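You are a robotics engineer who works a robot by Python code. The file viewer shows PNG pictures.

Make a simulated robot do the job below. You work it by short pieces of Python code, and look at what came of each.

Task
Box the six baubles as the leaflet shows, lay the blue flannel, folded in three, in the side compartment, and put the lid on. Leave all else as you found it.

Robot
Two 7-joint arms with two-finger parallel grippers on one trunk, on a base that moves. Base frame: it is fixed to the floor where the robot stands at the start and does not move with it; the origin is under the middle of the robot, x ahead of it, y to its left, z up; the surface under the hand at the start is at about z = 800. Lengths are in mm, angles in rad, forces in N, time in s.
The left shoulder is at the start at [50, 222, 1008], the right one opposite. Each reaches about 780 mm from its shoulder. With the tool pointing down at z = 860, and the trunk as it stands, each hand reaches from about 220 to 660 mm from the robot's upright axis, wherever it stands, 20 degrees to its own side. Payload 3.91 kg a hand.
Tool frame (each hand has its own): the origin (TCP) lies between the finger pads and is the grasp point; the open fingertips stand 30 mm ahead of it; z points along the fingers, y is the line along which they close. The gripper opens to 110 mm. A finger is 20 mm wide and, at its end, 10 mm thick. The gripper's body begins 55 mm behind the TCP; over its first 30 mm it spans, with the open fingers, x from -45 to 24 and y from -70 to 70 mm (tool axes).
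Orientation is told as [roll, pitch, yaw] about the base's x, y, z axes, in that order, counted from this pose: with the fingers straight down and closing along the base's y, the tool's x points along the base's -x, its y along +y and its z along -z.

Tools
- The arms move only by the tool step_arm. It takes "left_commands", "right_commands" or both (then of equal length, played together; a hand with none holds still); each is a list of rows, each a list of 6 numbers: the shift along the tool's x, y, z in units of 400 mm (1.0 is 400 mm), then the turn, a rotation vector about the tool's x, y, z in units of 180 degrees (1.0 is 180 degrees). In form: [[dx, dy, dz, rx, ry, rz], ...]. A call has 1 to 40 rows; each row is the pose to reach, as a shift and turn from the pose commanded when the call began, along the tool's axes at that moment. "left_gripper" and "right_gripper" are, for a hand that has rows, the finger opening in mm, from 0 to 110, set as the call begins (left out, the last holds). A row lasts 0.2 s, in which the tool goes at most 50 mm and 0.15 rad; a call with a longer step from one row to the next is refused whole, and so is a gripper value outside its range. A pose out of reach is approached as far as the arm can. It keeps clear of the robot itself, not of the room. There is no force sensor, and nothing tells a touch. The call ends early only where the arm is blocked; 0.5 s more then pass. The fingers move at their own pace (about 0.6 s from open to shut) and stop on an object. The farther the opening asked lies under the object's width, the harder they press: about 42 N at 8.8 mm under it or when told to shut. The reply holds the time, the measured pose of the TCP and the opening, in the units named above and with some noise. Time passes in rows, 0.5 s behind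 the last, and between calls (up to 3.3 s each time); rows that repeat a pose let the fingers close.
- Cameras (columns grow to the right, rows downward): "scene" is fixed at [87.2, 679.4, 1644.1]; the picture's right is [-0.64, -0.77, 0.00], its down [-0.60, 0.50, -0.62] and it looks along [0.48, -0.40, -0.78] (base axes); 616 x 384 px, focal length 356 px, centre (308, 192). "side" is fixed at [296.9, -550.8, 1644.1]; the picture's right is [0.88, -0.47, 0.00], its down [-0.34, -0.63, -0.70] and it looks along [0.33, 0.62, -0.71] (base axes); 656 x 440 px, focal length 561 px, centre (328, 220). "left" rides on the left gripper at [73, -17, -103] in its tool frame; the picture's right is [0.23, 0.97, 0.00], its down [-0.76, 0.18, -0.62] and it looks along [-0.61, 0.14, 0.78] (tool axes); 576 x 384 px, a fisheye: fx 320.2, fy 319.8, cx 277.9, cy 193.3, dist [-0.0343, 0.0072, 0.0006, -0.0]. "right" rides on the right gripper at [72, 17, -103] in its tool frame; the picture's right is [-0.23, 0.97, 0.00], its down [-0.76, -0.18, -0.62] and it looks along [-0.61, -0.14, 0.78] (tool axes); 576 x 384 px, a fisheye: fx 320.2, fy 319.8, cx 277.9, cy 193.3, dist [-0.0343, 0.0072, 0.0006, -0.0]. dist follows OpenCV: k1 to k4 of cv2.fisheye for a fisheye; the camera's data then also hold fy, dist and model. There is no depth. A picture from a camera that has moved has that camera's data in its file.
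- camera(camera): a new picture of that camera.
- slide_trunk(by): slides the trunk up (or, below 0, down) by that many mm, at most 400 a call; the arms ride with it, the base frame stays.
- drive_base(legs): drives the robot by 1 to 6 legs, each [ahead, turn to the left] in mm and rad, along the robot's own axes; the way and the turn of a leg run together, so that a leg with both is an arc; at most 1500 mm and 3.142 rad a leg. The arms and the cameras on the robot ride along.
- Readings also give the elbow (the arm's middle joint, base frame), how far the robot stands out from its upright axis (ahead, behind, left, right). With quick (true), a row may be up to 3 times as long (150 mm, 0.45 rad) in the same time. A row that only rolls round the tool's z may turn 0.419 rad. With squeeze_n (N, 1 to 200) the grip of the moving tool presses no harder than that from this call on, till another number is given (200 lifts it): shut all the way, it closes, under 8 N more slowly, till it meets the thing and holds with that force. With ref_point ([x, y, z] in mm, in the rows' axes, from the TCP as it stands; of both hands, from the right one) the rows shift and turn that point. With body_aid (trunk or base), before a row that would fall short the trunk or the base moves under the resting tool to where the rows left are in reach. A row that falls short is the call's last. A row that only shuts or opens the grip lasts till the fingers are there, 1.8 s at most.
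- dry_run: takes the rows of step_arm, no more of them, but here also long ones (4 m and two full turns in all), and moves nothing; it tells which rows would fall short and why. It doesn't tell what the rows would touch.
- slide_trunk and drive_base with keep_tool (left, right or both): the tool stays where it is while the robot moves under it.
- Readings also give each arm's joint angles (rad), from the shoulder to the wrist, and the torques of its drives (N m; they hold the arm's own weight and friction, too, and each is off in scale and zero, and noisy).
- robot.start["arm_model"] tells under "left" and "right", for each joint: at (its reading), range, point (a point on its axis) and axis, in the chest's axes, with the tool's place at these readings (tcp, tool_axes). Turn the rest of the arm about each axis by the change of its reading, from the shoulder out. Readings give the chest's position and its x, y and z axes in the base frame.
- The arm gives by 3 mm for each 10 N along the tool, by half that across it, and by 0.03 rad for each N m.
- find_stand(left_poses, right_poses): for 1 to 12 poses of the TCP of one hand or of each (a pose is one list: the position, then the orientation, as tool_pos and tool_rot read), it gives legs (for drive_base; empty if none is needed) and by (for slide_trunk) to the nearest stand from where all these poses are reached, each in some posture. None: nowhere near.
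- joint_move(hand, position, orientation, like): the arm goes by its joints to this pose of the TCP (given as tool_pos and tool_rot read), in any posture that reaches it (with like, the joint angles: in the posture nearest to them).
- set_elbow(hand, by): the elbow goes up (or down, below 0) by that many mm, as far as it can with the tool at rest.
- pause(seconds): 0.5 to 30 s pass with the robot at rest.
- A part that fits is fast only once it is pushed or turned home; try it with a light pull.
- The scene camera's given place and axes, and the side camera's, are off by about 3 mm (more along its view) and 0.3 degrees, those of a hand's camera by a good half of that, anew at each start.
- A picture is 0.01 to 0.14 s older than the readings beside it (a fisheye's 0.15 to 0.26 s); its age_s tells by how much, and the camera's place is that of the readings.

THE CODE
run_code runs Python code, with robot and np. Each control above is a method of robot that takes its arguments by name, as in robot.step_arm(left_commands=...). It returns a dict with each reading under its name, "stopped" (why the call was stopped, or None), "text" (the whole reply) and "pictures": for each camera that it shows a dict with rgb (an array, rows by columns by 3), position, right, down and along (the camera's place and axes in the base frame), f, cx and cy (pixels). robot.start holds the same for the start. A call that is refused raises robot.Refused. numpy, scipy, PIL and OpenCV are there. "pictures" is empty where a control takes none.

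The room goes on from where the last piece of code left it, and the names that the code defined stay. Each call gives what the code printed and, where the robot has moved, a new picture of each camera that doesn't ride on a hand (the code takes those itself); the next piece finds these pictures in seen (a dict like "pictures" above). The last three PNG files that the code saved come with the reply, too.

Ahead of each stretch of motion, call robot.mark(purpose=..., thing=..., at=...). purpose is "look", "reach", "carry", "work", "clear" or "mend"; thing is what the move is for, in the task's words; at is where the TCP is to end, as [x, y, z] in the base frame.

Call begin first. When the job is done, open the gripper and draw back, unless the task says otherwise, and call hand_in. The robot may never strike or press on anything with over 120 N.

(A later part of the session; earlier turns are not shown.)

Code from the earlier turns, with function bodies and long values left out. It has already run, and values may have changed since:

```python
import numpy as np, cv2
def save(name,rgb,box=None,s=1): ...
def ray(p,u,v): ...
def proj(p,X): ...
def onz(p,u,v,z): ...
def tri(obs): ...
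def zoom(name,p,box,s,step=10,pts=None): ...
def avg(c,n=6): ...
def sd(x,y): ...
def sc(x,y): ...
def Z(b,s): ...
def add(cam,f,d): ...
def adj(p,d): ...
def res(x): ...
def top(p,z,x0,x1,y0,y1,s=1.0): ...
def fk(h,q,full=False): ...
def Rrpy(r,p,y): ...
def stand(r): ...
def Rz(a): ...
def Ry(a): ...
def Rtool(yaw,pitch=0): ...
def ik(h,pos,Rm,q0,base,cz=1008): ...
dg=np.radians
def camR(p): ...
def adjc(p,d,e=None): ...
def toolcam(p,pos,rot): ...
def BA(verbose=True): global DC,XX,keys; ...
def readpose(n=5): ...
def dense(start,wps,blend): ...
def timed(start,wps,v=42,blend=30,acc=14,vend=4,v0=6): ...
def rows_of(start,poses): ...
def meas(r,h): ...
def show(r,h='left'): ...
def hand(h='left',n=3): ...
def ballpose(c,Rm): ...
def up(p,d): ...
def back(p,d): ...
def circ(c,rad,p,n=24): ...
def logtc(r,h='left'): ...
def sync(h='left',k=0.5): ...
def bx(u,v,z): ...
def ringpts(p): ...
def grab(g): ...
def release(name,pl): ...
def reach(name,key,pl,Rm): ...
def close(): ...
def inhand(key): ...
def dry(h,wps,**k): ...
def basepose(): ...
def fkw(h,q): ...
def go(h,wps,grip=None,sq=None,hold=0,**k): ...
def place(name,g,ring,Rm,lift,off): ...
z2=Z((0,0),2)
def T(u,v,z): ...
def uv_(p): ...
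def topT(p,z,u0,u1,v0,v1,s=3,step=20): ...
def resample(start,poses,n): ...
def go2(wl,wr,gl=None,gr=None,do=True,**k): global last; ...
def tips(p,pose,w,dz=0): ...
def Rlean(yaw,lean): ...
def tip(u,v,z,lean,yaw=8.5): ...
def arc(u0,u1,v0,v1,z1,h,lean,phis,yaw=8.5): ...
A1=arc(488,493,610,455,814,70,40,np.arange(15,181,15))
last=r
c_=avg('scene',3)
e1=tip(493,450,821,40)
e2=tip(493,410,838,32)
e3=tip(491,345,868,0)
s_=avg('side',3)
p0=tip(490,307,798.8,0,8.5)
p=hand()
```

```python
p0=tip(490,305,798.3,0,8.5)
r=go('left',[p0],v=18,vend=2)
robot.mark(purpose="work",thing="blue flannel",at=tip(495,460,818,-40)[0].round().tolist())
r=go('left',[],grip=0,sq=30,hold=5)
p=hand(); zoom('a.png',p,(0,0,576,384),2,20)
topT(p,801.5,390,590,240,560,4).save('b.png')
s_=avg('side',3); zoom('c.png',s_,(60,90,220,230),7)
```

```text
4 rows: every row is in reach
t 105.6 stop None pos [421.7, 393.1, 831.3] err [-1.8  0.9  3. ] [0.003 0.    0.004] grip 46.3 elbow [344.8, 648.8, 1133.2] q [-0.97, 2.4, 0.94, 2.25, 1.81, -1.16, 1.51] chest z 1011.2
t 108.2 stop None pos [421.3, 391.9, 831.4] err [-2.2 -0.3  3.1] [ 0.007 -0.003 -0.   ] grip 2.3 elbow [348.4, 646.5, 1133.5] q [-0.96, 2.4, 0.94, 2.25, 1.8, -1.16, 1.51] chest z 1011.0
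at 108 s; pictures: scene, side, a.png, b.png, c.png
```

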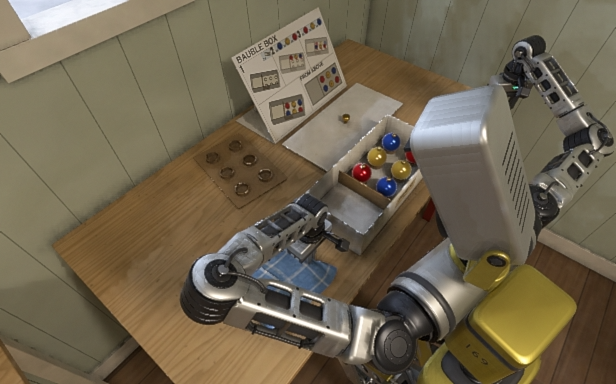

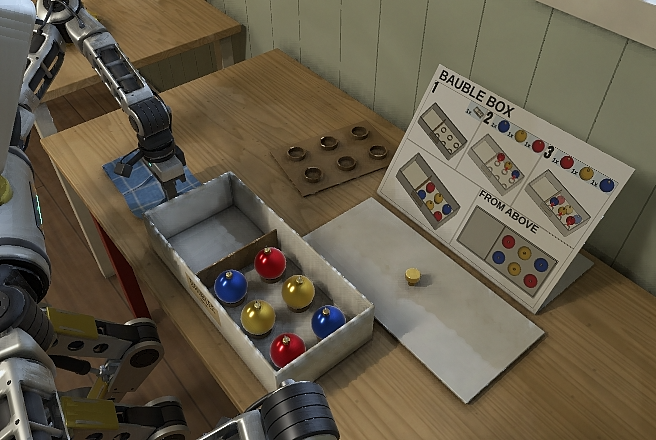

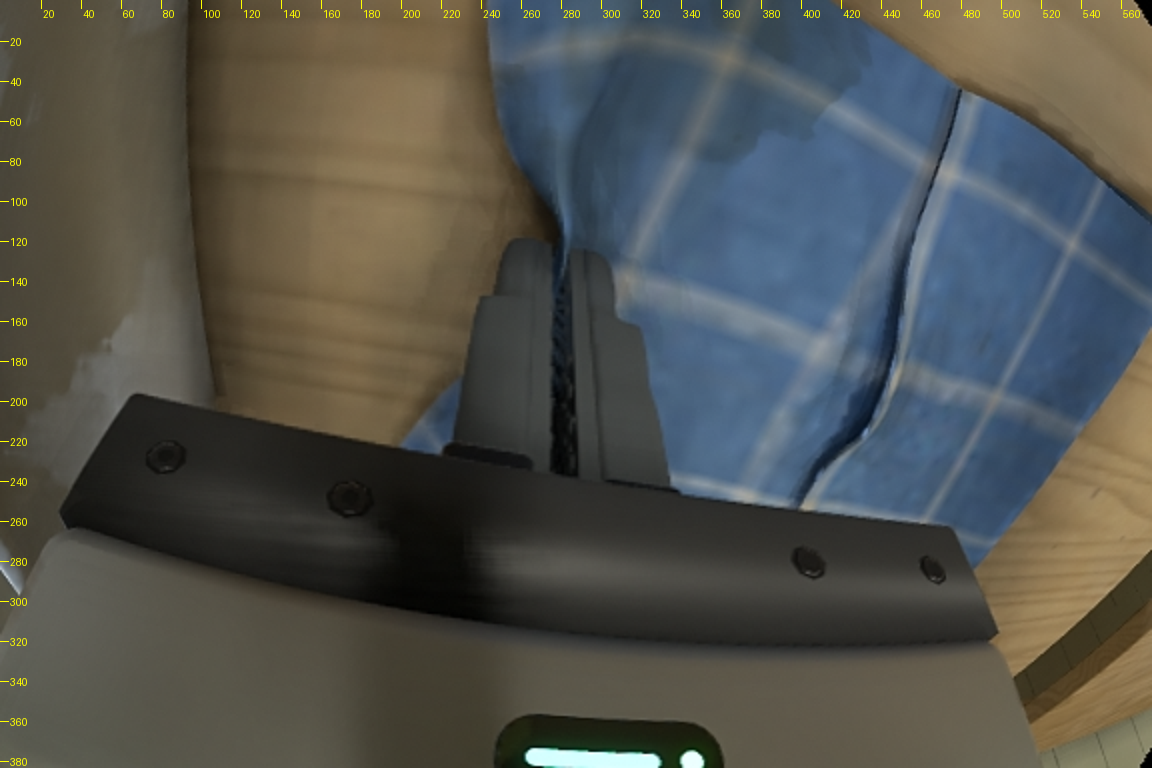

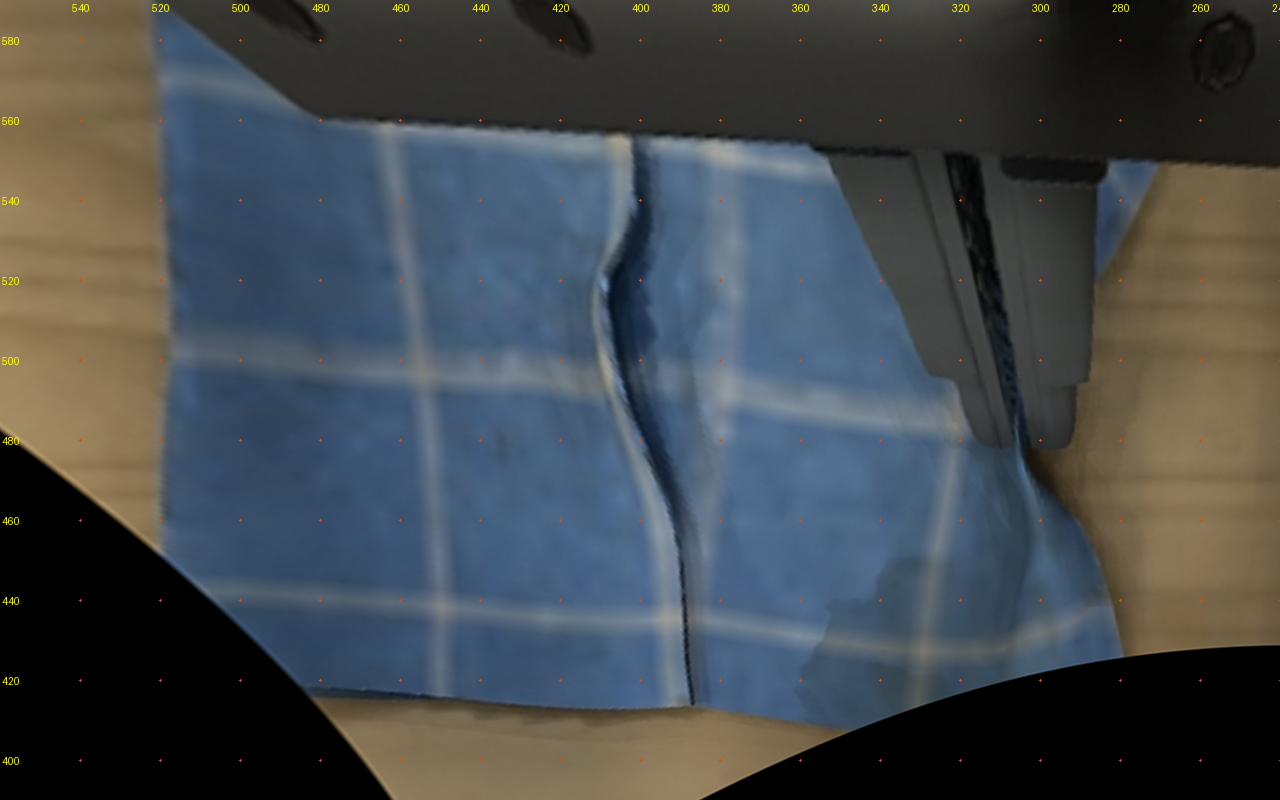

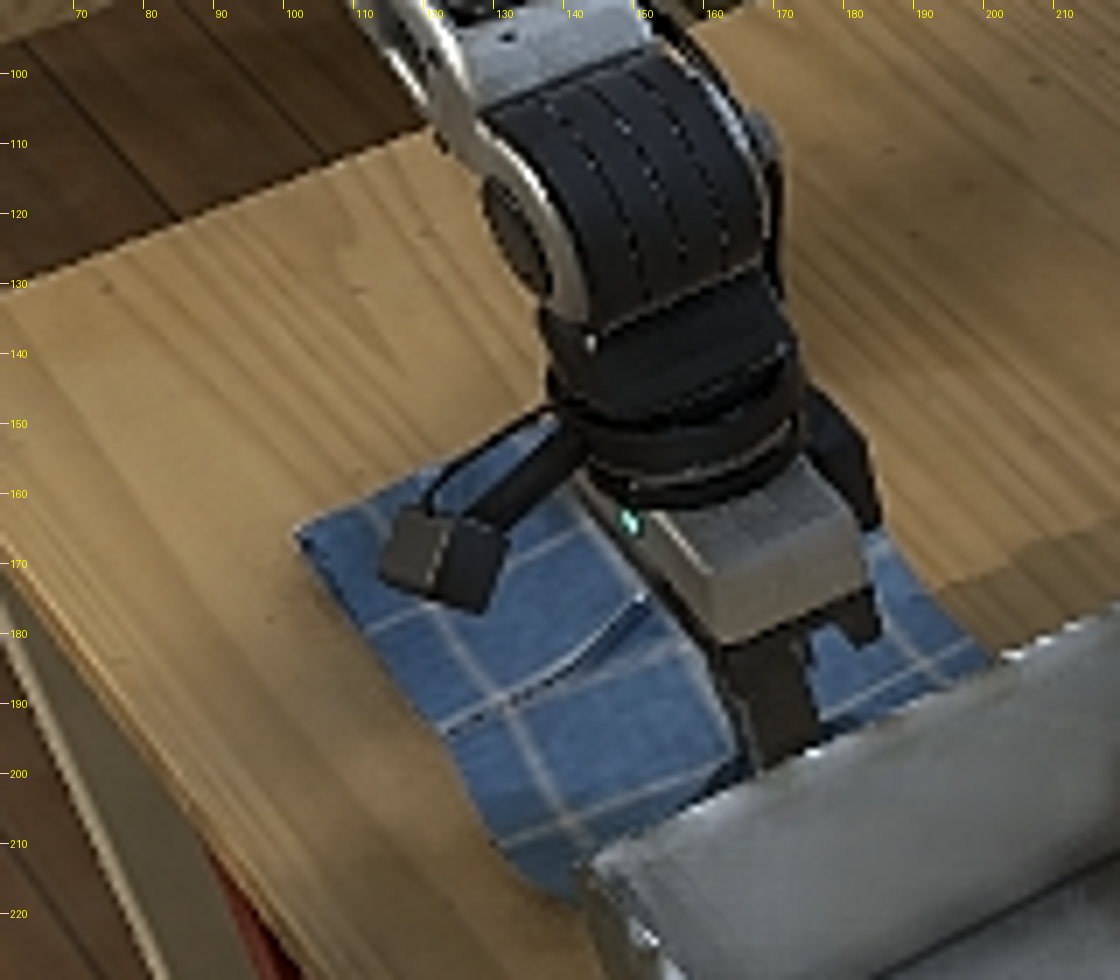

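```python
A2=arc(490,495,305,459,820,68,-40,np.arange(15,181,15))
f1_=tip(495,464,827,-40); f2_=tip(495,504,844,-32)
assert dry('left',A2+[f1_,f2_,tip(480,560,900,-10)],v=24,blend=10)
r=go('left',A2,v=24,blend=10)
p=hand(); zoom('a.png',p,(0,0,576,384),2,20)
s_=avg('side',3); zoom('b.png',s_,(60,90,220,230),7)
c_=avg('scene',3); zoom('c.png',c_,(190,220,350,384),6)
```

```text
22 rows: every row is in reach
15 rows: every row is in reach
t 111.7 stop None pos [395.8, 564.9, 843.8] err [-0.6  1.5  0.8] [ 0.002 -0.002 -0.002] grip 2.4 elbow [104.6, 751.0, 932.3] q [-0.72, 1.2, 0.85, 2.12, 2.0, -1.46, 0.49] chest z 1010.2
at 112 s; pictures: scene, side, a.png, b.png, c.png
```

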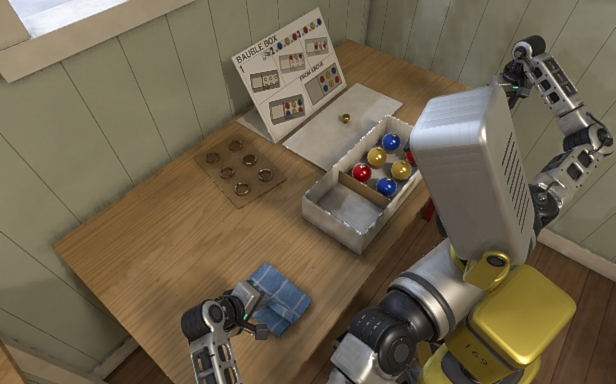

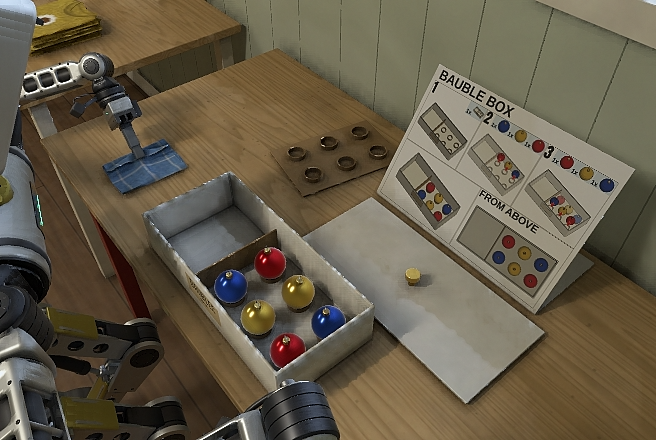

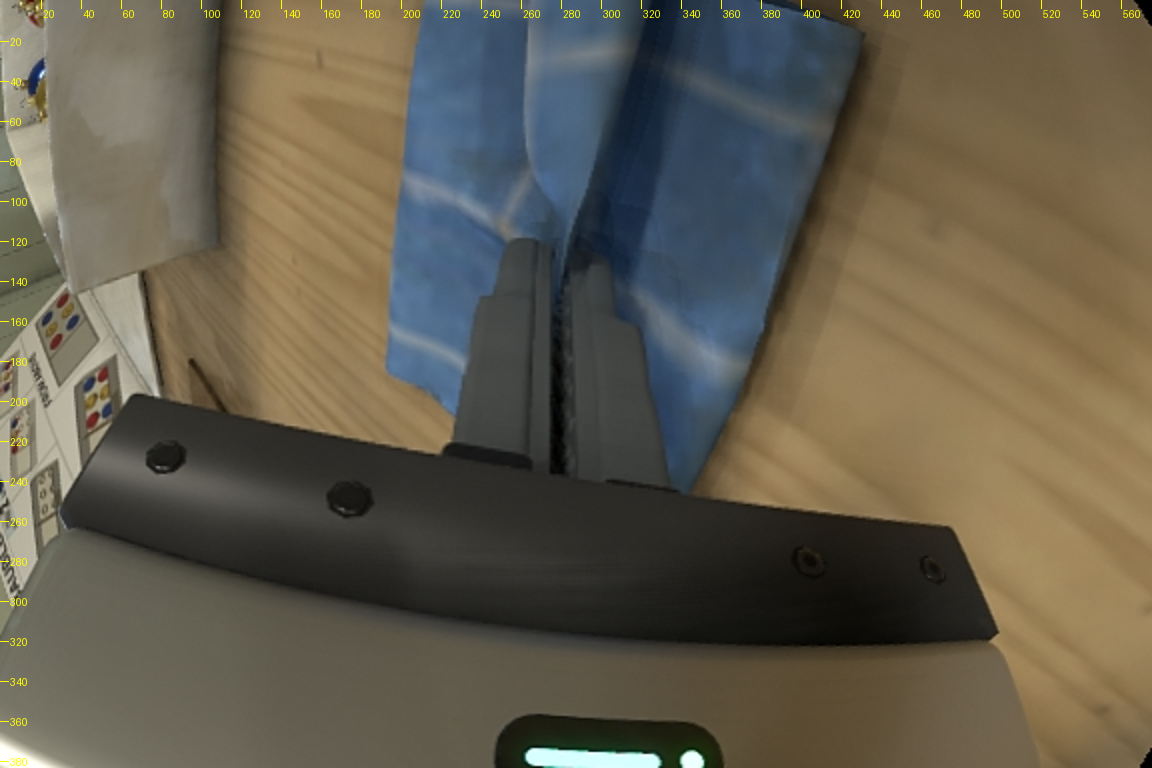

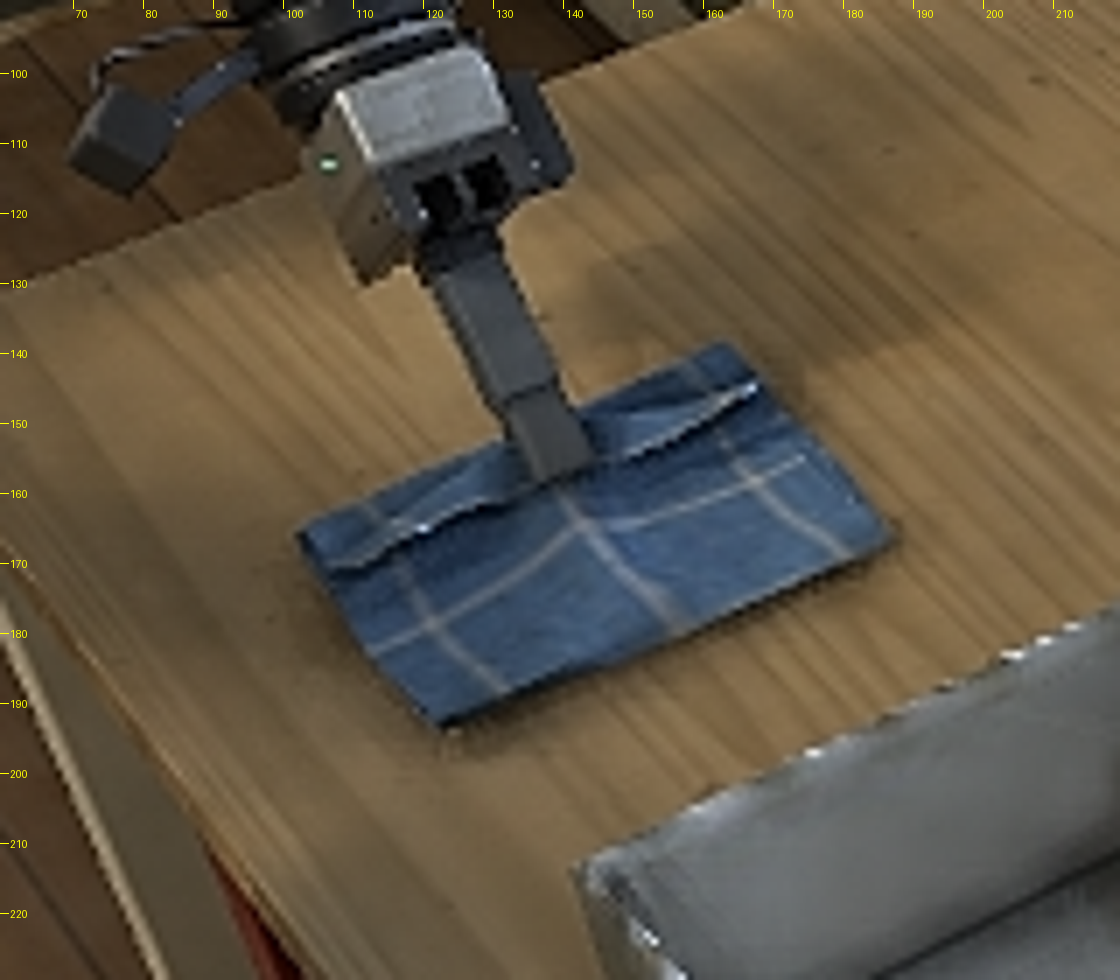

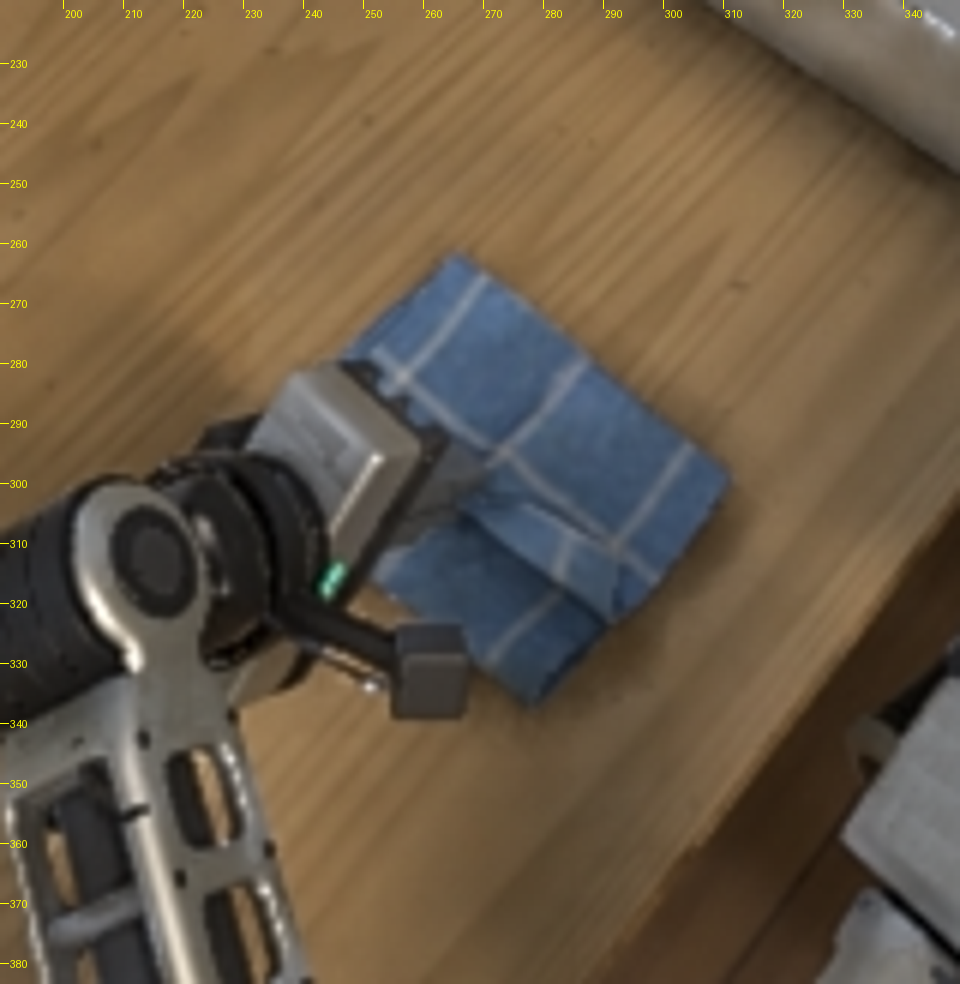

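```python
robot.mark(purpose="clear",thing="blue flannel",at=f2_[0].round().tolist())
r=go('left',[f1_,f2_],v=14,blend=8,grip=20,v0=4,acc=6)
p=hand(); zoom('a.png',p,(0,0,576,384),2,20)
s_=avg('side',3); zoom('b.png',s_,(60,90,220,230),7)
c_=avg('scene',3); zoom('c.png',c_,(190,220,350,384),6)
```

```text
6 rows: every row is in reach
t 113.4 stop None pos [386.2, 605.4, 870.3] err [-2.2  1.2  0.9] [-0.    -0.002  0.001] grip 20.3 elbow [102.8, 755.1, 935.9] q [-0.71, 1.2, 1.0, 2.08, 1.96, -1.67, 0.52] chest z 1010.2
at 113 s; pictures: scene, side, a.png, b.png, c.png
```

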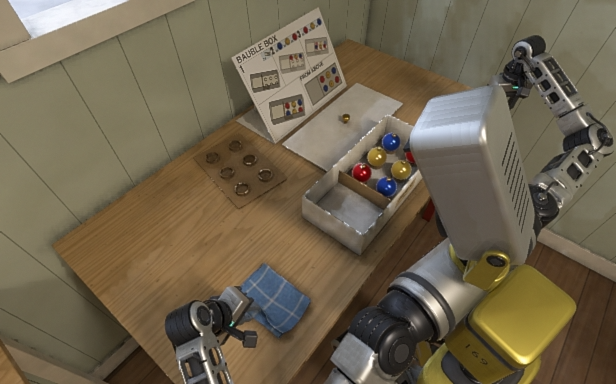

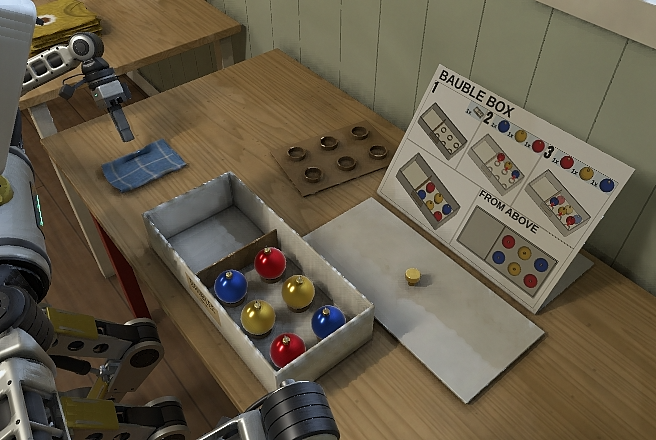

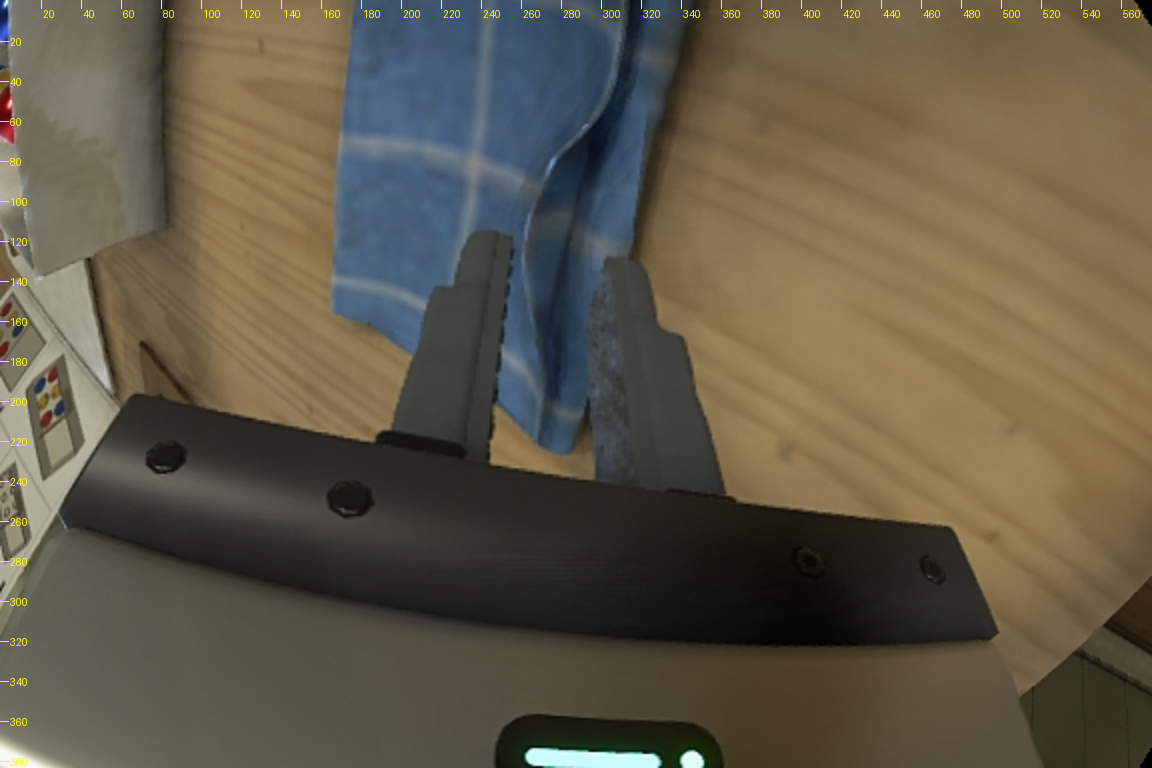

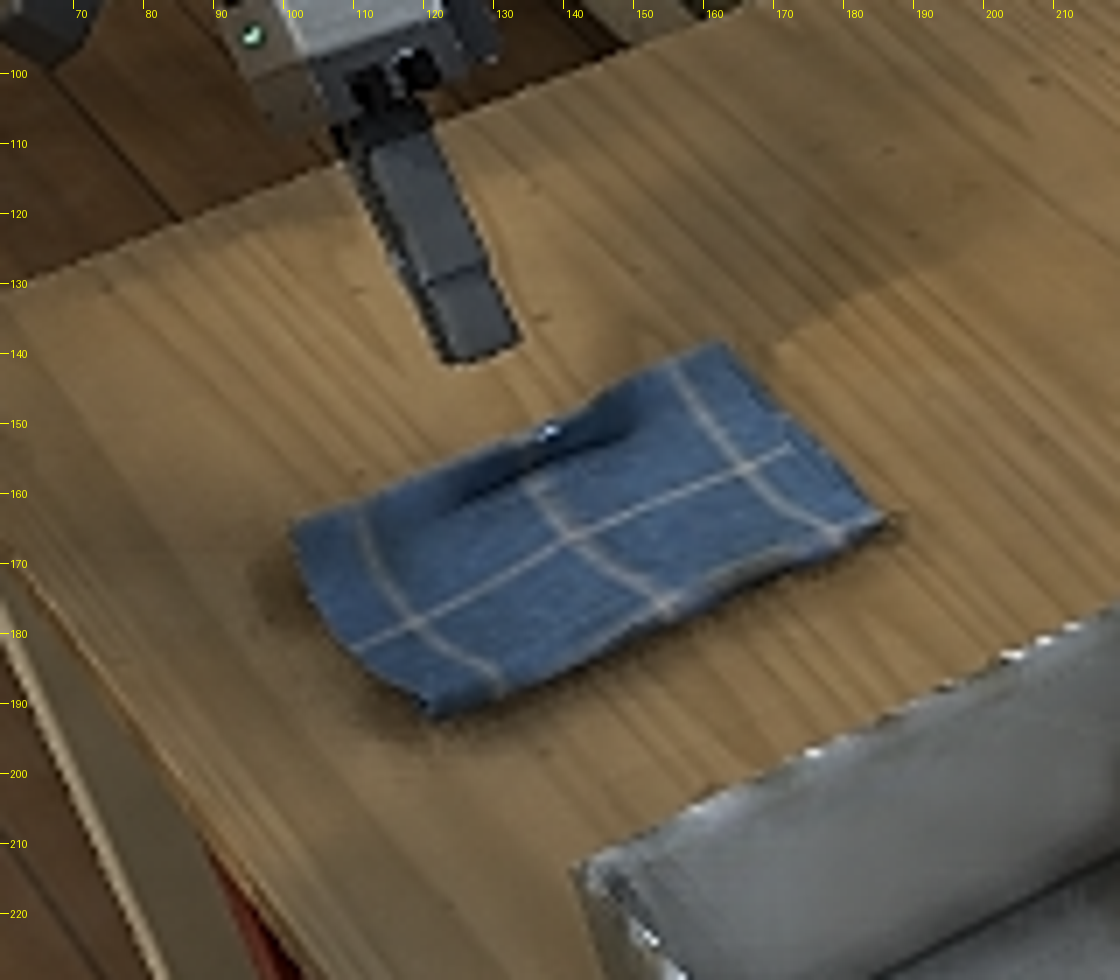

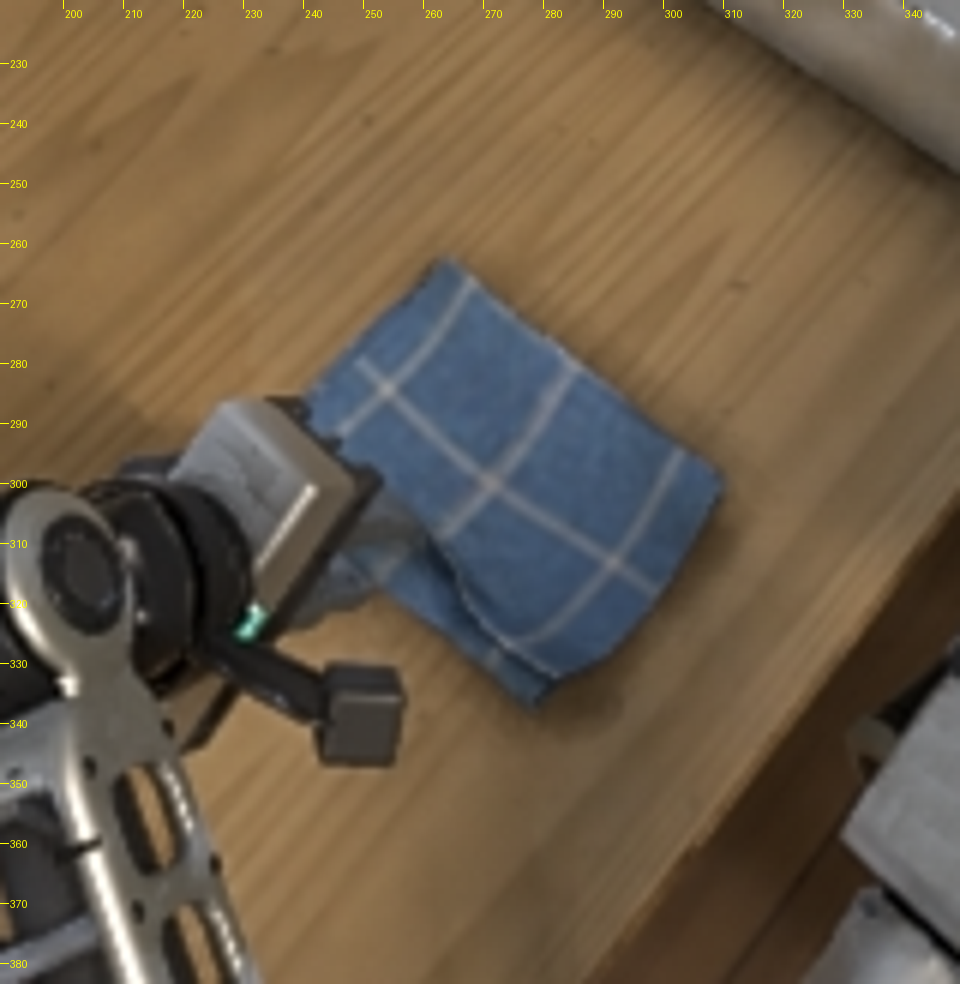

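```python
S=adjc(s_,DC['side']);C=adjc(c_,DC['scene'])
zs=Z((60,90),7);zc=Z((190,220),6)
for n,o in {'1m':[(S,*zs(568,539)),(C,*zc(490,483)),(p,*z2(475,165))],'1n':[(S,*zs(417,622)),(C,*zc(614,563))],'1f':[(S,*zs(746,469)),(C,*zc(386,391))],
 'fold2 m':[(S,*zs(668,607)),(C,*zc(574,370)),(p,*z2(342,142))],'fold2 far':[(S,*zs(888,519)),(C,*zc(445,258)),(p,*z2(333,313))],'fold2 near':[(S,*zs(433,715)),(C,*zc(725,485))],
 'edge near':[(S,*zs(292,527)),(C,*zc(562,680))],'edge far':[(S,*zs(720,342)),(p,*z2(538,440))],'edge mid':[(S,*zs(525,442)),(p,*z2(532,200))]}.items():
    X,e=tri(o); print(n,uv_(X).round(1),e)
print('fold1',uv_(onz(C,*zc(535,710),803)).round(),uv_(onz(p,*z2(636,240),803)).round(),uv_(onz(p,*z2(574,452),803)).round(),uv_(onz(p,*z2(688,5),803)).round())
topT(C,808,390,610,350,550,4).save('a.png'); topT(S,808,390,610,350,550,4).save('b.png')
zoom('c.png',p,(150,0,360,240),5)
```

```text
1m [488.9 449.7 804.1] [1.1, 1.7, 0.7]
1n [431.1 442.8 803.4] [0.3, 0.3]
1f [551.7 447.6 801.9] [0.1, 0.1]
fold2 m [494.9 392.1 808.9] [0.8, 1.3, 1.2]
fold2 far [572.7 388.1 806.9] [0.6, 1.0, 1.0]
fold2 near [414.9 392.1 808.4] [0.3, 0.3]
edge near [414.4 492.3 819.5] [1.1, 1.1]
edge far [570.7 498.2 814.6] [1.6, 1.6]
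edge mid [489.5 481.5 820.9] [3.7, 3.7]
fold1 [418. 504. 803.] [492. 508. 803.] [576. 508. 803.] [423. 505. 803.]
at 113 s; pictures: a.png, b.png, c.png
```

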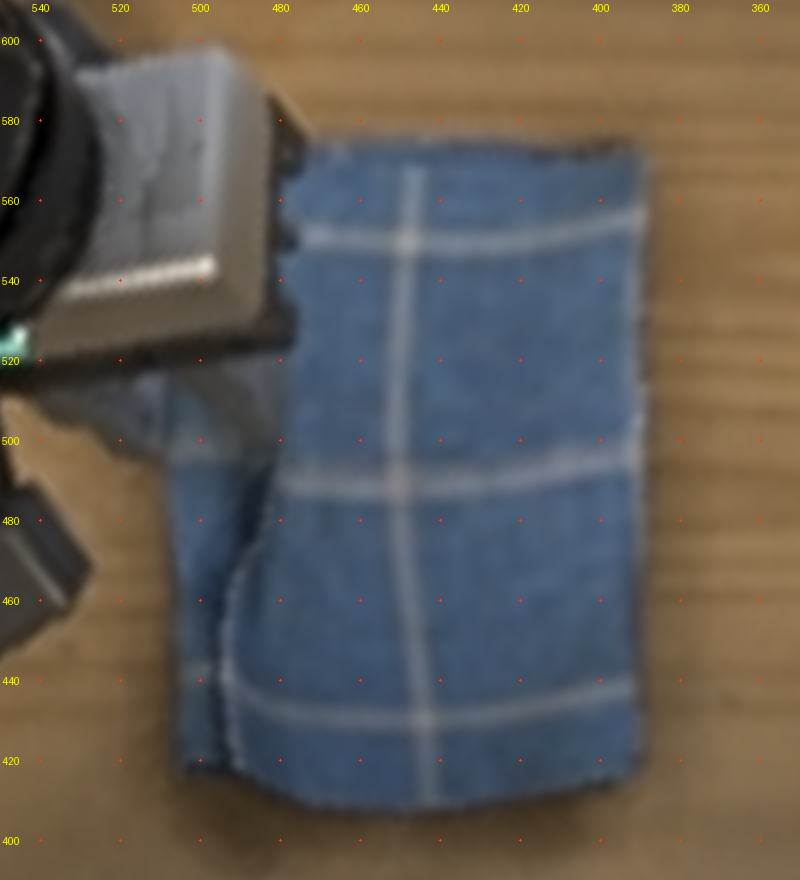

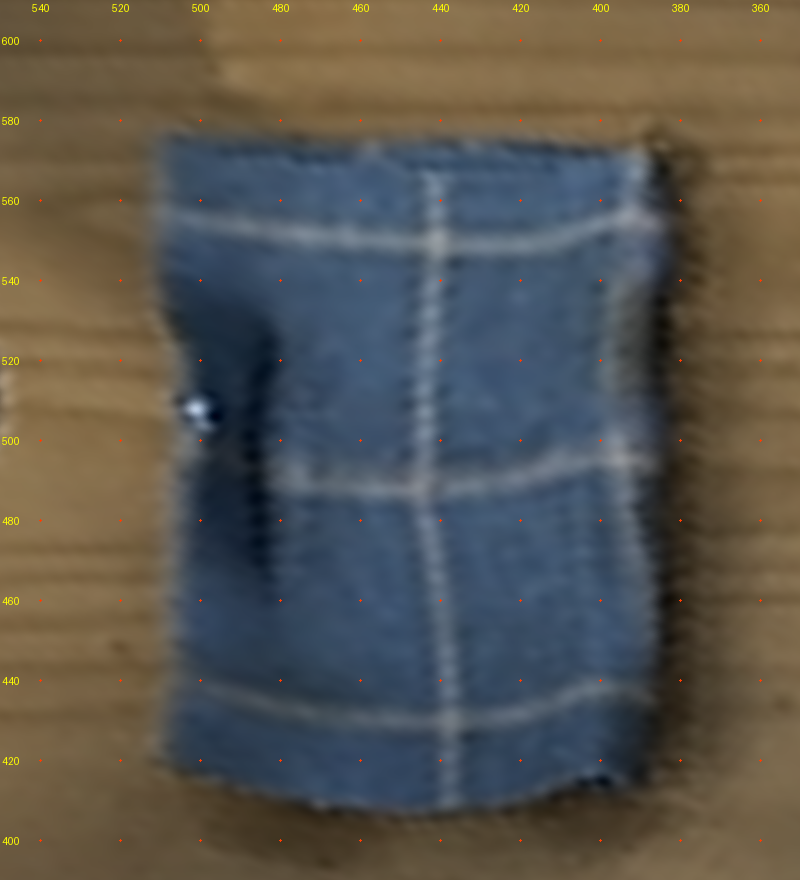

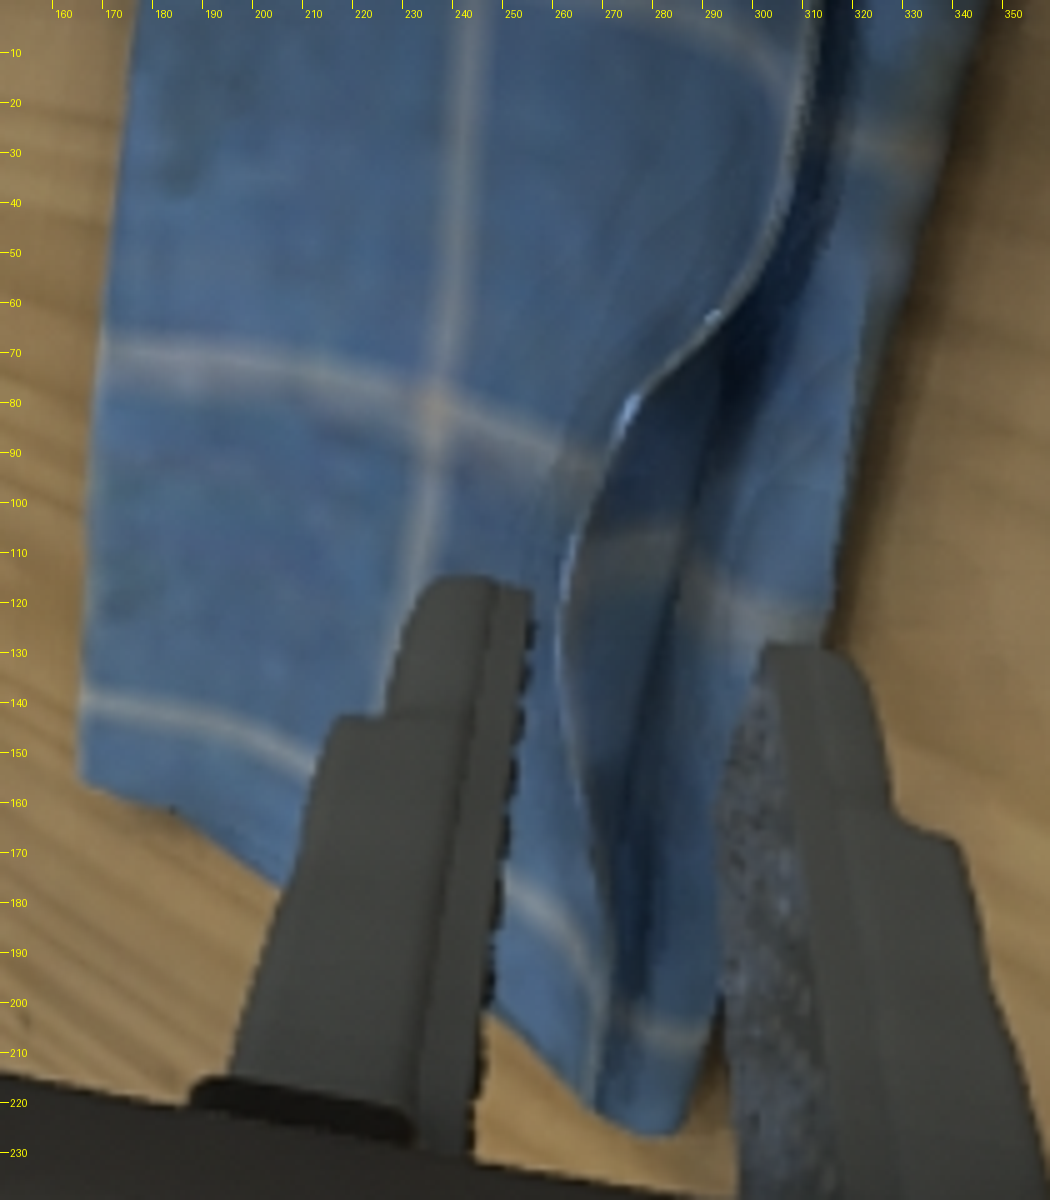

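```python
bp,cz=basepose(); q0=np.array(last['right_joint angles']); print(bp,cz,q0)
seq=[tip(493,487,880,0,10),tip(493,487,800,0,10),tip(493,440,900,0,10),tip(493,330,985,0,10),tip(492,90,985,0,10.9),tip(492,80,890,0,10.9),tip(492,140,812,0,10.9),tip(492,175,812,0,10.9),tip(492,170,930,0,10.9),tip(725,-190,900,0,10.9),tip(725,-190,812,0,10.9),tip(725,-190,930,0,10.9),tip(492,-7,930,0,10.9),tip(492,-7,898,0,10.9)]
for hd,dz in [(28,90),(33,90)]:
    print(hd,dz); b=(bp[0],bp[1],dg(hd)); q=q0.copy(); p_,R_=fk('right',q); cur=(Rz(b[2])@p_+[b[0],b[1],cz+dz],Rz(b[2])@R_)
    for ps in seq:
        for pp in timed(cur,[ps])[1::2]+[ps]: q,e,el=ik('right',*pp,q,b,cz+dz)
        cur=ps; print('   ',uv_(ps[0]).round(),q.round(2),round(e,1),el.round())
```

```text
(84.0, 248.0, np.float64(-0.044914717922663154)) 1010.2 [ 1.655  1.564 -1.215  1.464 -1.616  2.009 -2.726]
28 90
    [493. 487. 910.] [ 1.52 -0.24 -1.51  1.09 -1.65  1.62 -1.5 ] 0.0 [ 442.  287. 1088.]
    [493. 487. 830.] [ 1.39 -0.25 -1.61  1.05 -1.73  1.49 -1.52] 0.0 [ 435.  287. 1047.]
    [493. 440. 930.] [ 1.55 -0.06 -1.48  1.36 -1.61  1.66 -1.41] 0.0 [ 476.  248. 1096.]
    [ 493.  330. 1015.] [ 1.66  0.28 -1.33  1.76 -1.43  1.82 -1.32] 0.0 [ 518.  155. 1132.]
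    [ 492.   90. 1015.] [ 1.59  1.14 -1.16  2.29 -1.27  1.88 -1.64] 0.0 [ 480.  -91. 1111.]
    [492.  80. 920.] [ 1.37  1.25 -1.31  2.38 -1.56  1.67 -1.72] 0.0 [ 461. -116. 1082.]
    [492. 140. 842.] [ 1.22  0.99 -1.45  2.28 -1.83  1.56 -1.57] 0.0 [ 494.  -56. 1040.]
    [492. 175. 842.] [ 1.23  0.85 -1.46  2.22 -1.84  1.59 -1.49] 0.0 [ 507.  -18. 1032.]
    [492. 170. 960.] [ 1.47  0.85 -1.26  2.24 -1.48  1.79 -1.45] 0.0 [ 517.  -14. 1085.]
    [ 725. -190.  930.] [ 1.65  1.25 -1.62  1.07 -1.57  1.6  -3.  ] 7.9 [ 462. -115. 1109.]
    [ 725. -190.  842.] [ 1.37  1.23 -1.53  1.05 -1.57  1.4  -3.  ] 9.3 [ 464. -112. 1078.]
    [ 725. -190.  960.] [ 1.75  1.24 -1.66  1.07 -1.57  1.67 -3.  ] 8.9 [ 462. -114. 1119.]
    [492.  -7. 960.] [ 1.82  1.59 -1.6   2.37 -1.42  1.72 -2.05] 0.0 [ 385. -181. 1103.]
    [492.  -7. 928.] [ 1.75  1.6  -1.67  2.39 -1.52  1.63 -2.06] 0.0 [ 382. -183. 1100.]
33 90
    [493. 487. 910.] [ 1.52 -0.11 -1.5   1.21 -1.65  1.63 -1.42] 0.0 [ 465.  292. 1085.]
    [493. 487. 830.] [ 1.38 -0.12 -1.6   1.17 -1.74  1.5  -1.44] 0.0 [ 459.  292. 1045.]
    [493. 440. 930.] [ 1.54  0.06 -1.47  1.46 -1.61  1.67 -1.34] 0.0 [ 495.  254. 1093.]
    [ 493.  330. 1015.] [ 1.66  0.39 -1.31  1.84 -1.41  1.83 -1.26] 0.0 [ 535.  162. 1129.]
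    [ 492.   90. 1015.] [ 1.59  1.28 -1.14  2.36 -1.23  1.88 -1.62] 0.0 [ 485.  -91. 1111.]
    [492.  80. 920.] [ 1.37  1.4  -1.31  2.45 -1.55  1.63 -1.71] 0.0 [ 463. -117. 1091.]
    [492. 140. 842.] [ 1.21  1.12 -1.46  2.35 -1.84  1.53 -1.53] 0.0 [ 504.  -54. 1050.]
    [492. 175. 842.] [ 1.22  0.98 -1.46  2.29 -1.84  1.56 -1.45] 0.0 [ 520.  -15. 1040.]
    [492. 170. 960.] [ 1.48  0.98 -1.26  2.32 -1.45  1.77 -1.42] 0.0 [ 527.  -12. 1089.]
    [ 725. -190.  930.] [ 1.71  1.4  -1.67  1.14 -1.57  1.61 -3.  ] 6.6 [ 464. -116. 1108.]
    [ 725. -190.  842.] [ 1.26  1.38 -1.42  1.12 -1.57  1.4  -3.  ] 7.9 [ 466. -113. 1080.]
    [ 725. -190.  960.] [ 1.87  1.39 -1.77  1.13 -1.57  1.67 -3.  ] 7.5 [ 464. -115. 1118.]
    [492.  -7. 960.] [ 1.94  1.75 -1.69  2.43 -1.42  1.79 -2.06] 0.0 [ 383. -176. 1086.]
    [492.  -7. 928.] [ 1.88  1.77 -1.77  2.44 -1.53  1.69 -2.08] 0.0 [ 376. -179. 1084.]
at 113 s; pictures: none, as the robot has not moved
```

```python
pk=tip(493,487,798.5,0,10)
robot.mark(purpose="reach",thing="blue flannel",at=pk[0].round().tolist())
r=robot.slide_trunk(by=90); print(r['stopped'],r['chest position'])
r=robot.drive_base(legs=[[0,float(dg(31.5))]]); last=r; print(r['text'])
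cmd={h:meas(last,h) for h in ['left','right']}
dry('right',[tip(520,200,960,0,10),tip(495,470,900,0,10),up(pk,40),pk],blend=[100,40,10])
s_=avg('side',3); zoom('b.png',s_,(60,90,220,230),7)
c_=avg('scene',3); zoom('c.png',c_,(190,220,350,384),6)
```

```text
None [83.0, 246.7, 1095.9]
time_s: 117.1
left_tool_pos: [151.2, 711.6, 959.7]
left_tool_rot: [-0.558, 0.0, 0.707]
left_grip_width: 20.3
left_joint angles: [-0.74, 1.213, 1.03, 2.08, 1.97, -1.663, 0.518]
left_joint torques: [2.78, 8.13, 5.32, -0.37, 0.56, 0.24, -0.04]
left_elbow: [-167.6, 686.6, 1024.4]
right_tool_pos: [647.4, -85.1, 1038.5]
right_tool_rot: [0.001, 0.001, -0.011]
right_grip_width: 56.5
right_joint angles: [1.726, 1.56, -1.276, 1.461, -1.62, 2.018, -2.726]
right_joint torques: [5.09, -1.85, 5.41, 0.86, 0.18, -0.17, 0.15]
right_elbow: [400.7, -169.2, 1106.9]
trunk travel left (down, up): [-339.0, 144.0]
robot x, y, heading: [81.2, 249.9, 0.508]
stands out: [376.0, 293.0, 566.0, 629.0]
chest position: [83.0, 246.7, 1096.0]
chest axes: [[0.871, 0.4912, 0.0], [-0.4912, 0.871, 0.0], [0.0, 0.0, 1.0]]
23 rows: every row is in reach
at 117 s; pictures: scene, side, b.png, c.png
```

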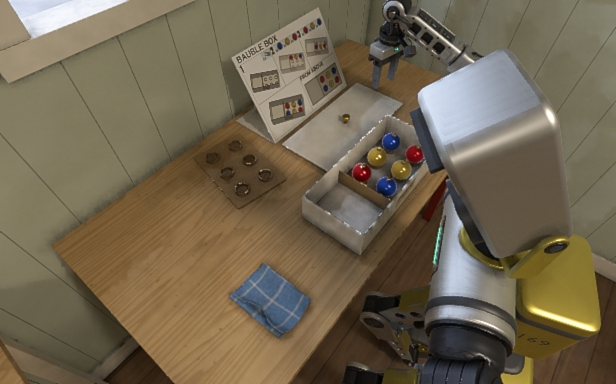

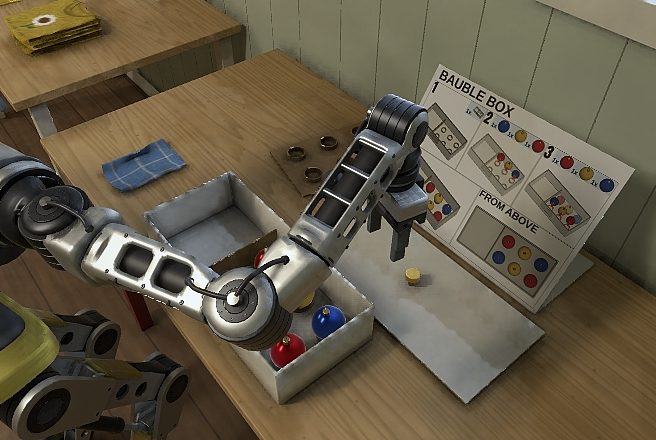

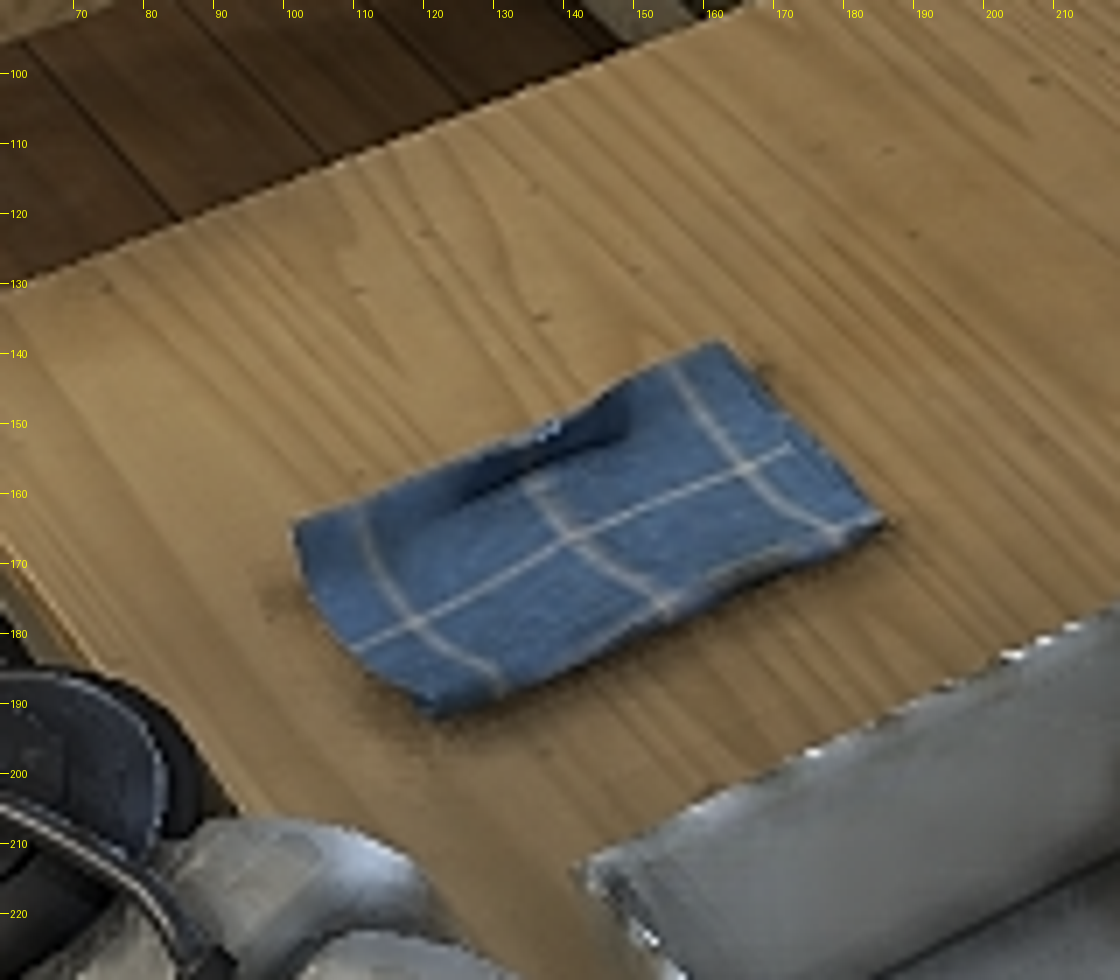

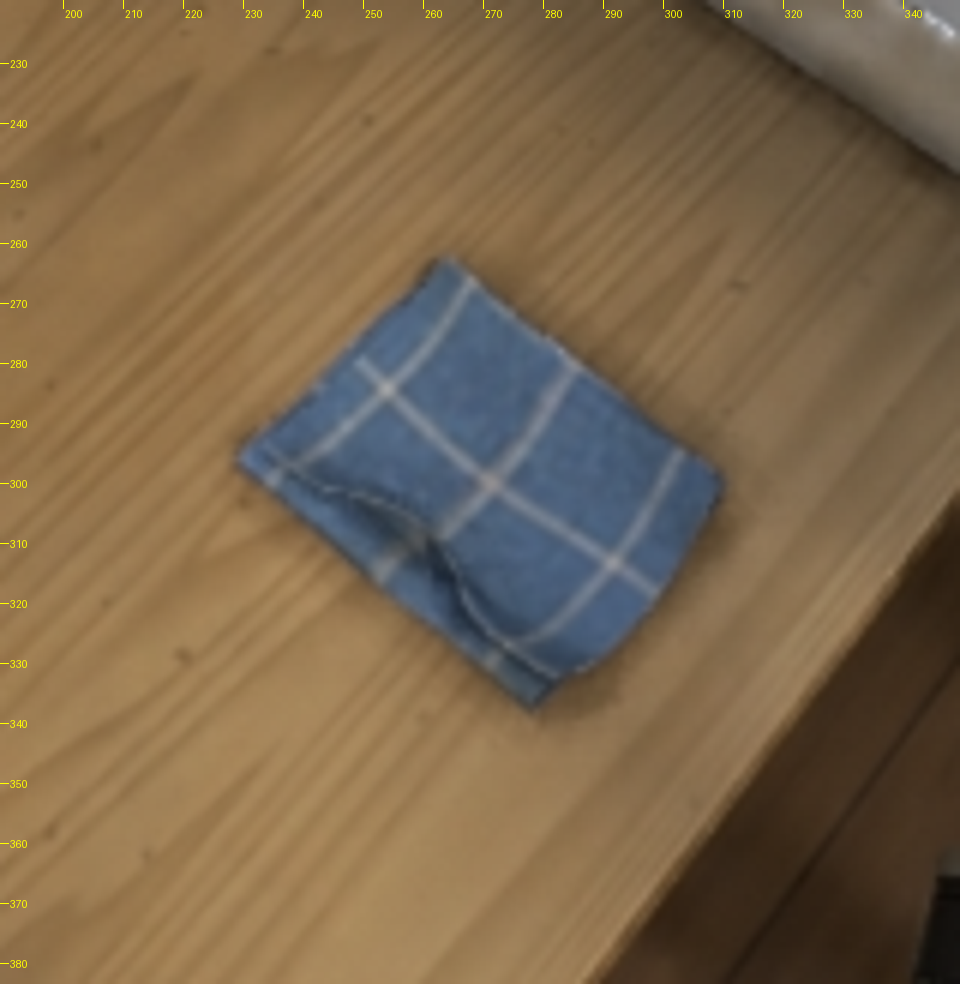

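```python
P3=avg('right',3); zoom('c.png',P3,(0,0,576,384),2,20)
pk=tip(492,487,800.3,-3,10)
r=go('right',[tip(520,200,965,0,10),tip(494,470,900,-3,10),up(pk,50)],blend=[100,40],grip=46)
p=hand('right'); zoom('a.png',p,(0,0,576,384),2,20,tips(p,up(pk,2),46))
topT(p,803,390,610,350,570,4).save('b.png')
```

```text
21 rows: every row is in reach
t 122.0 stop None pos [391.6, 572.8, 882.7] err [0.8 0.  2.4] [ 0.007  0.003 -0.004] grip 46.4 elbow [436.5, 295.7, 1117.0] q [1.66, -0.26, -1.79, 1.06, -1.37, 1.45, -1.51] chest z 1098.6
at 122 s; pictures: scene, side, c.png, a.png, b.png
```

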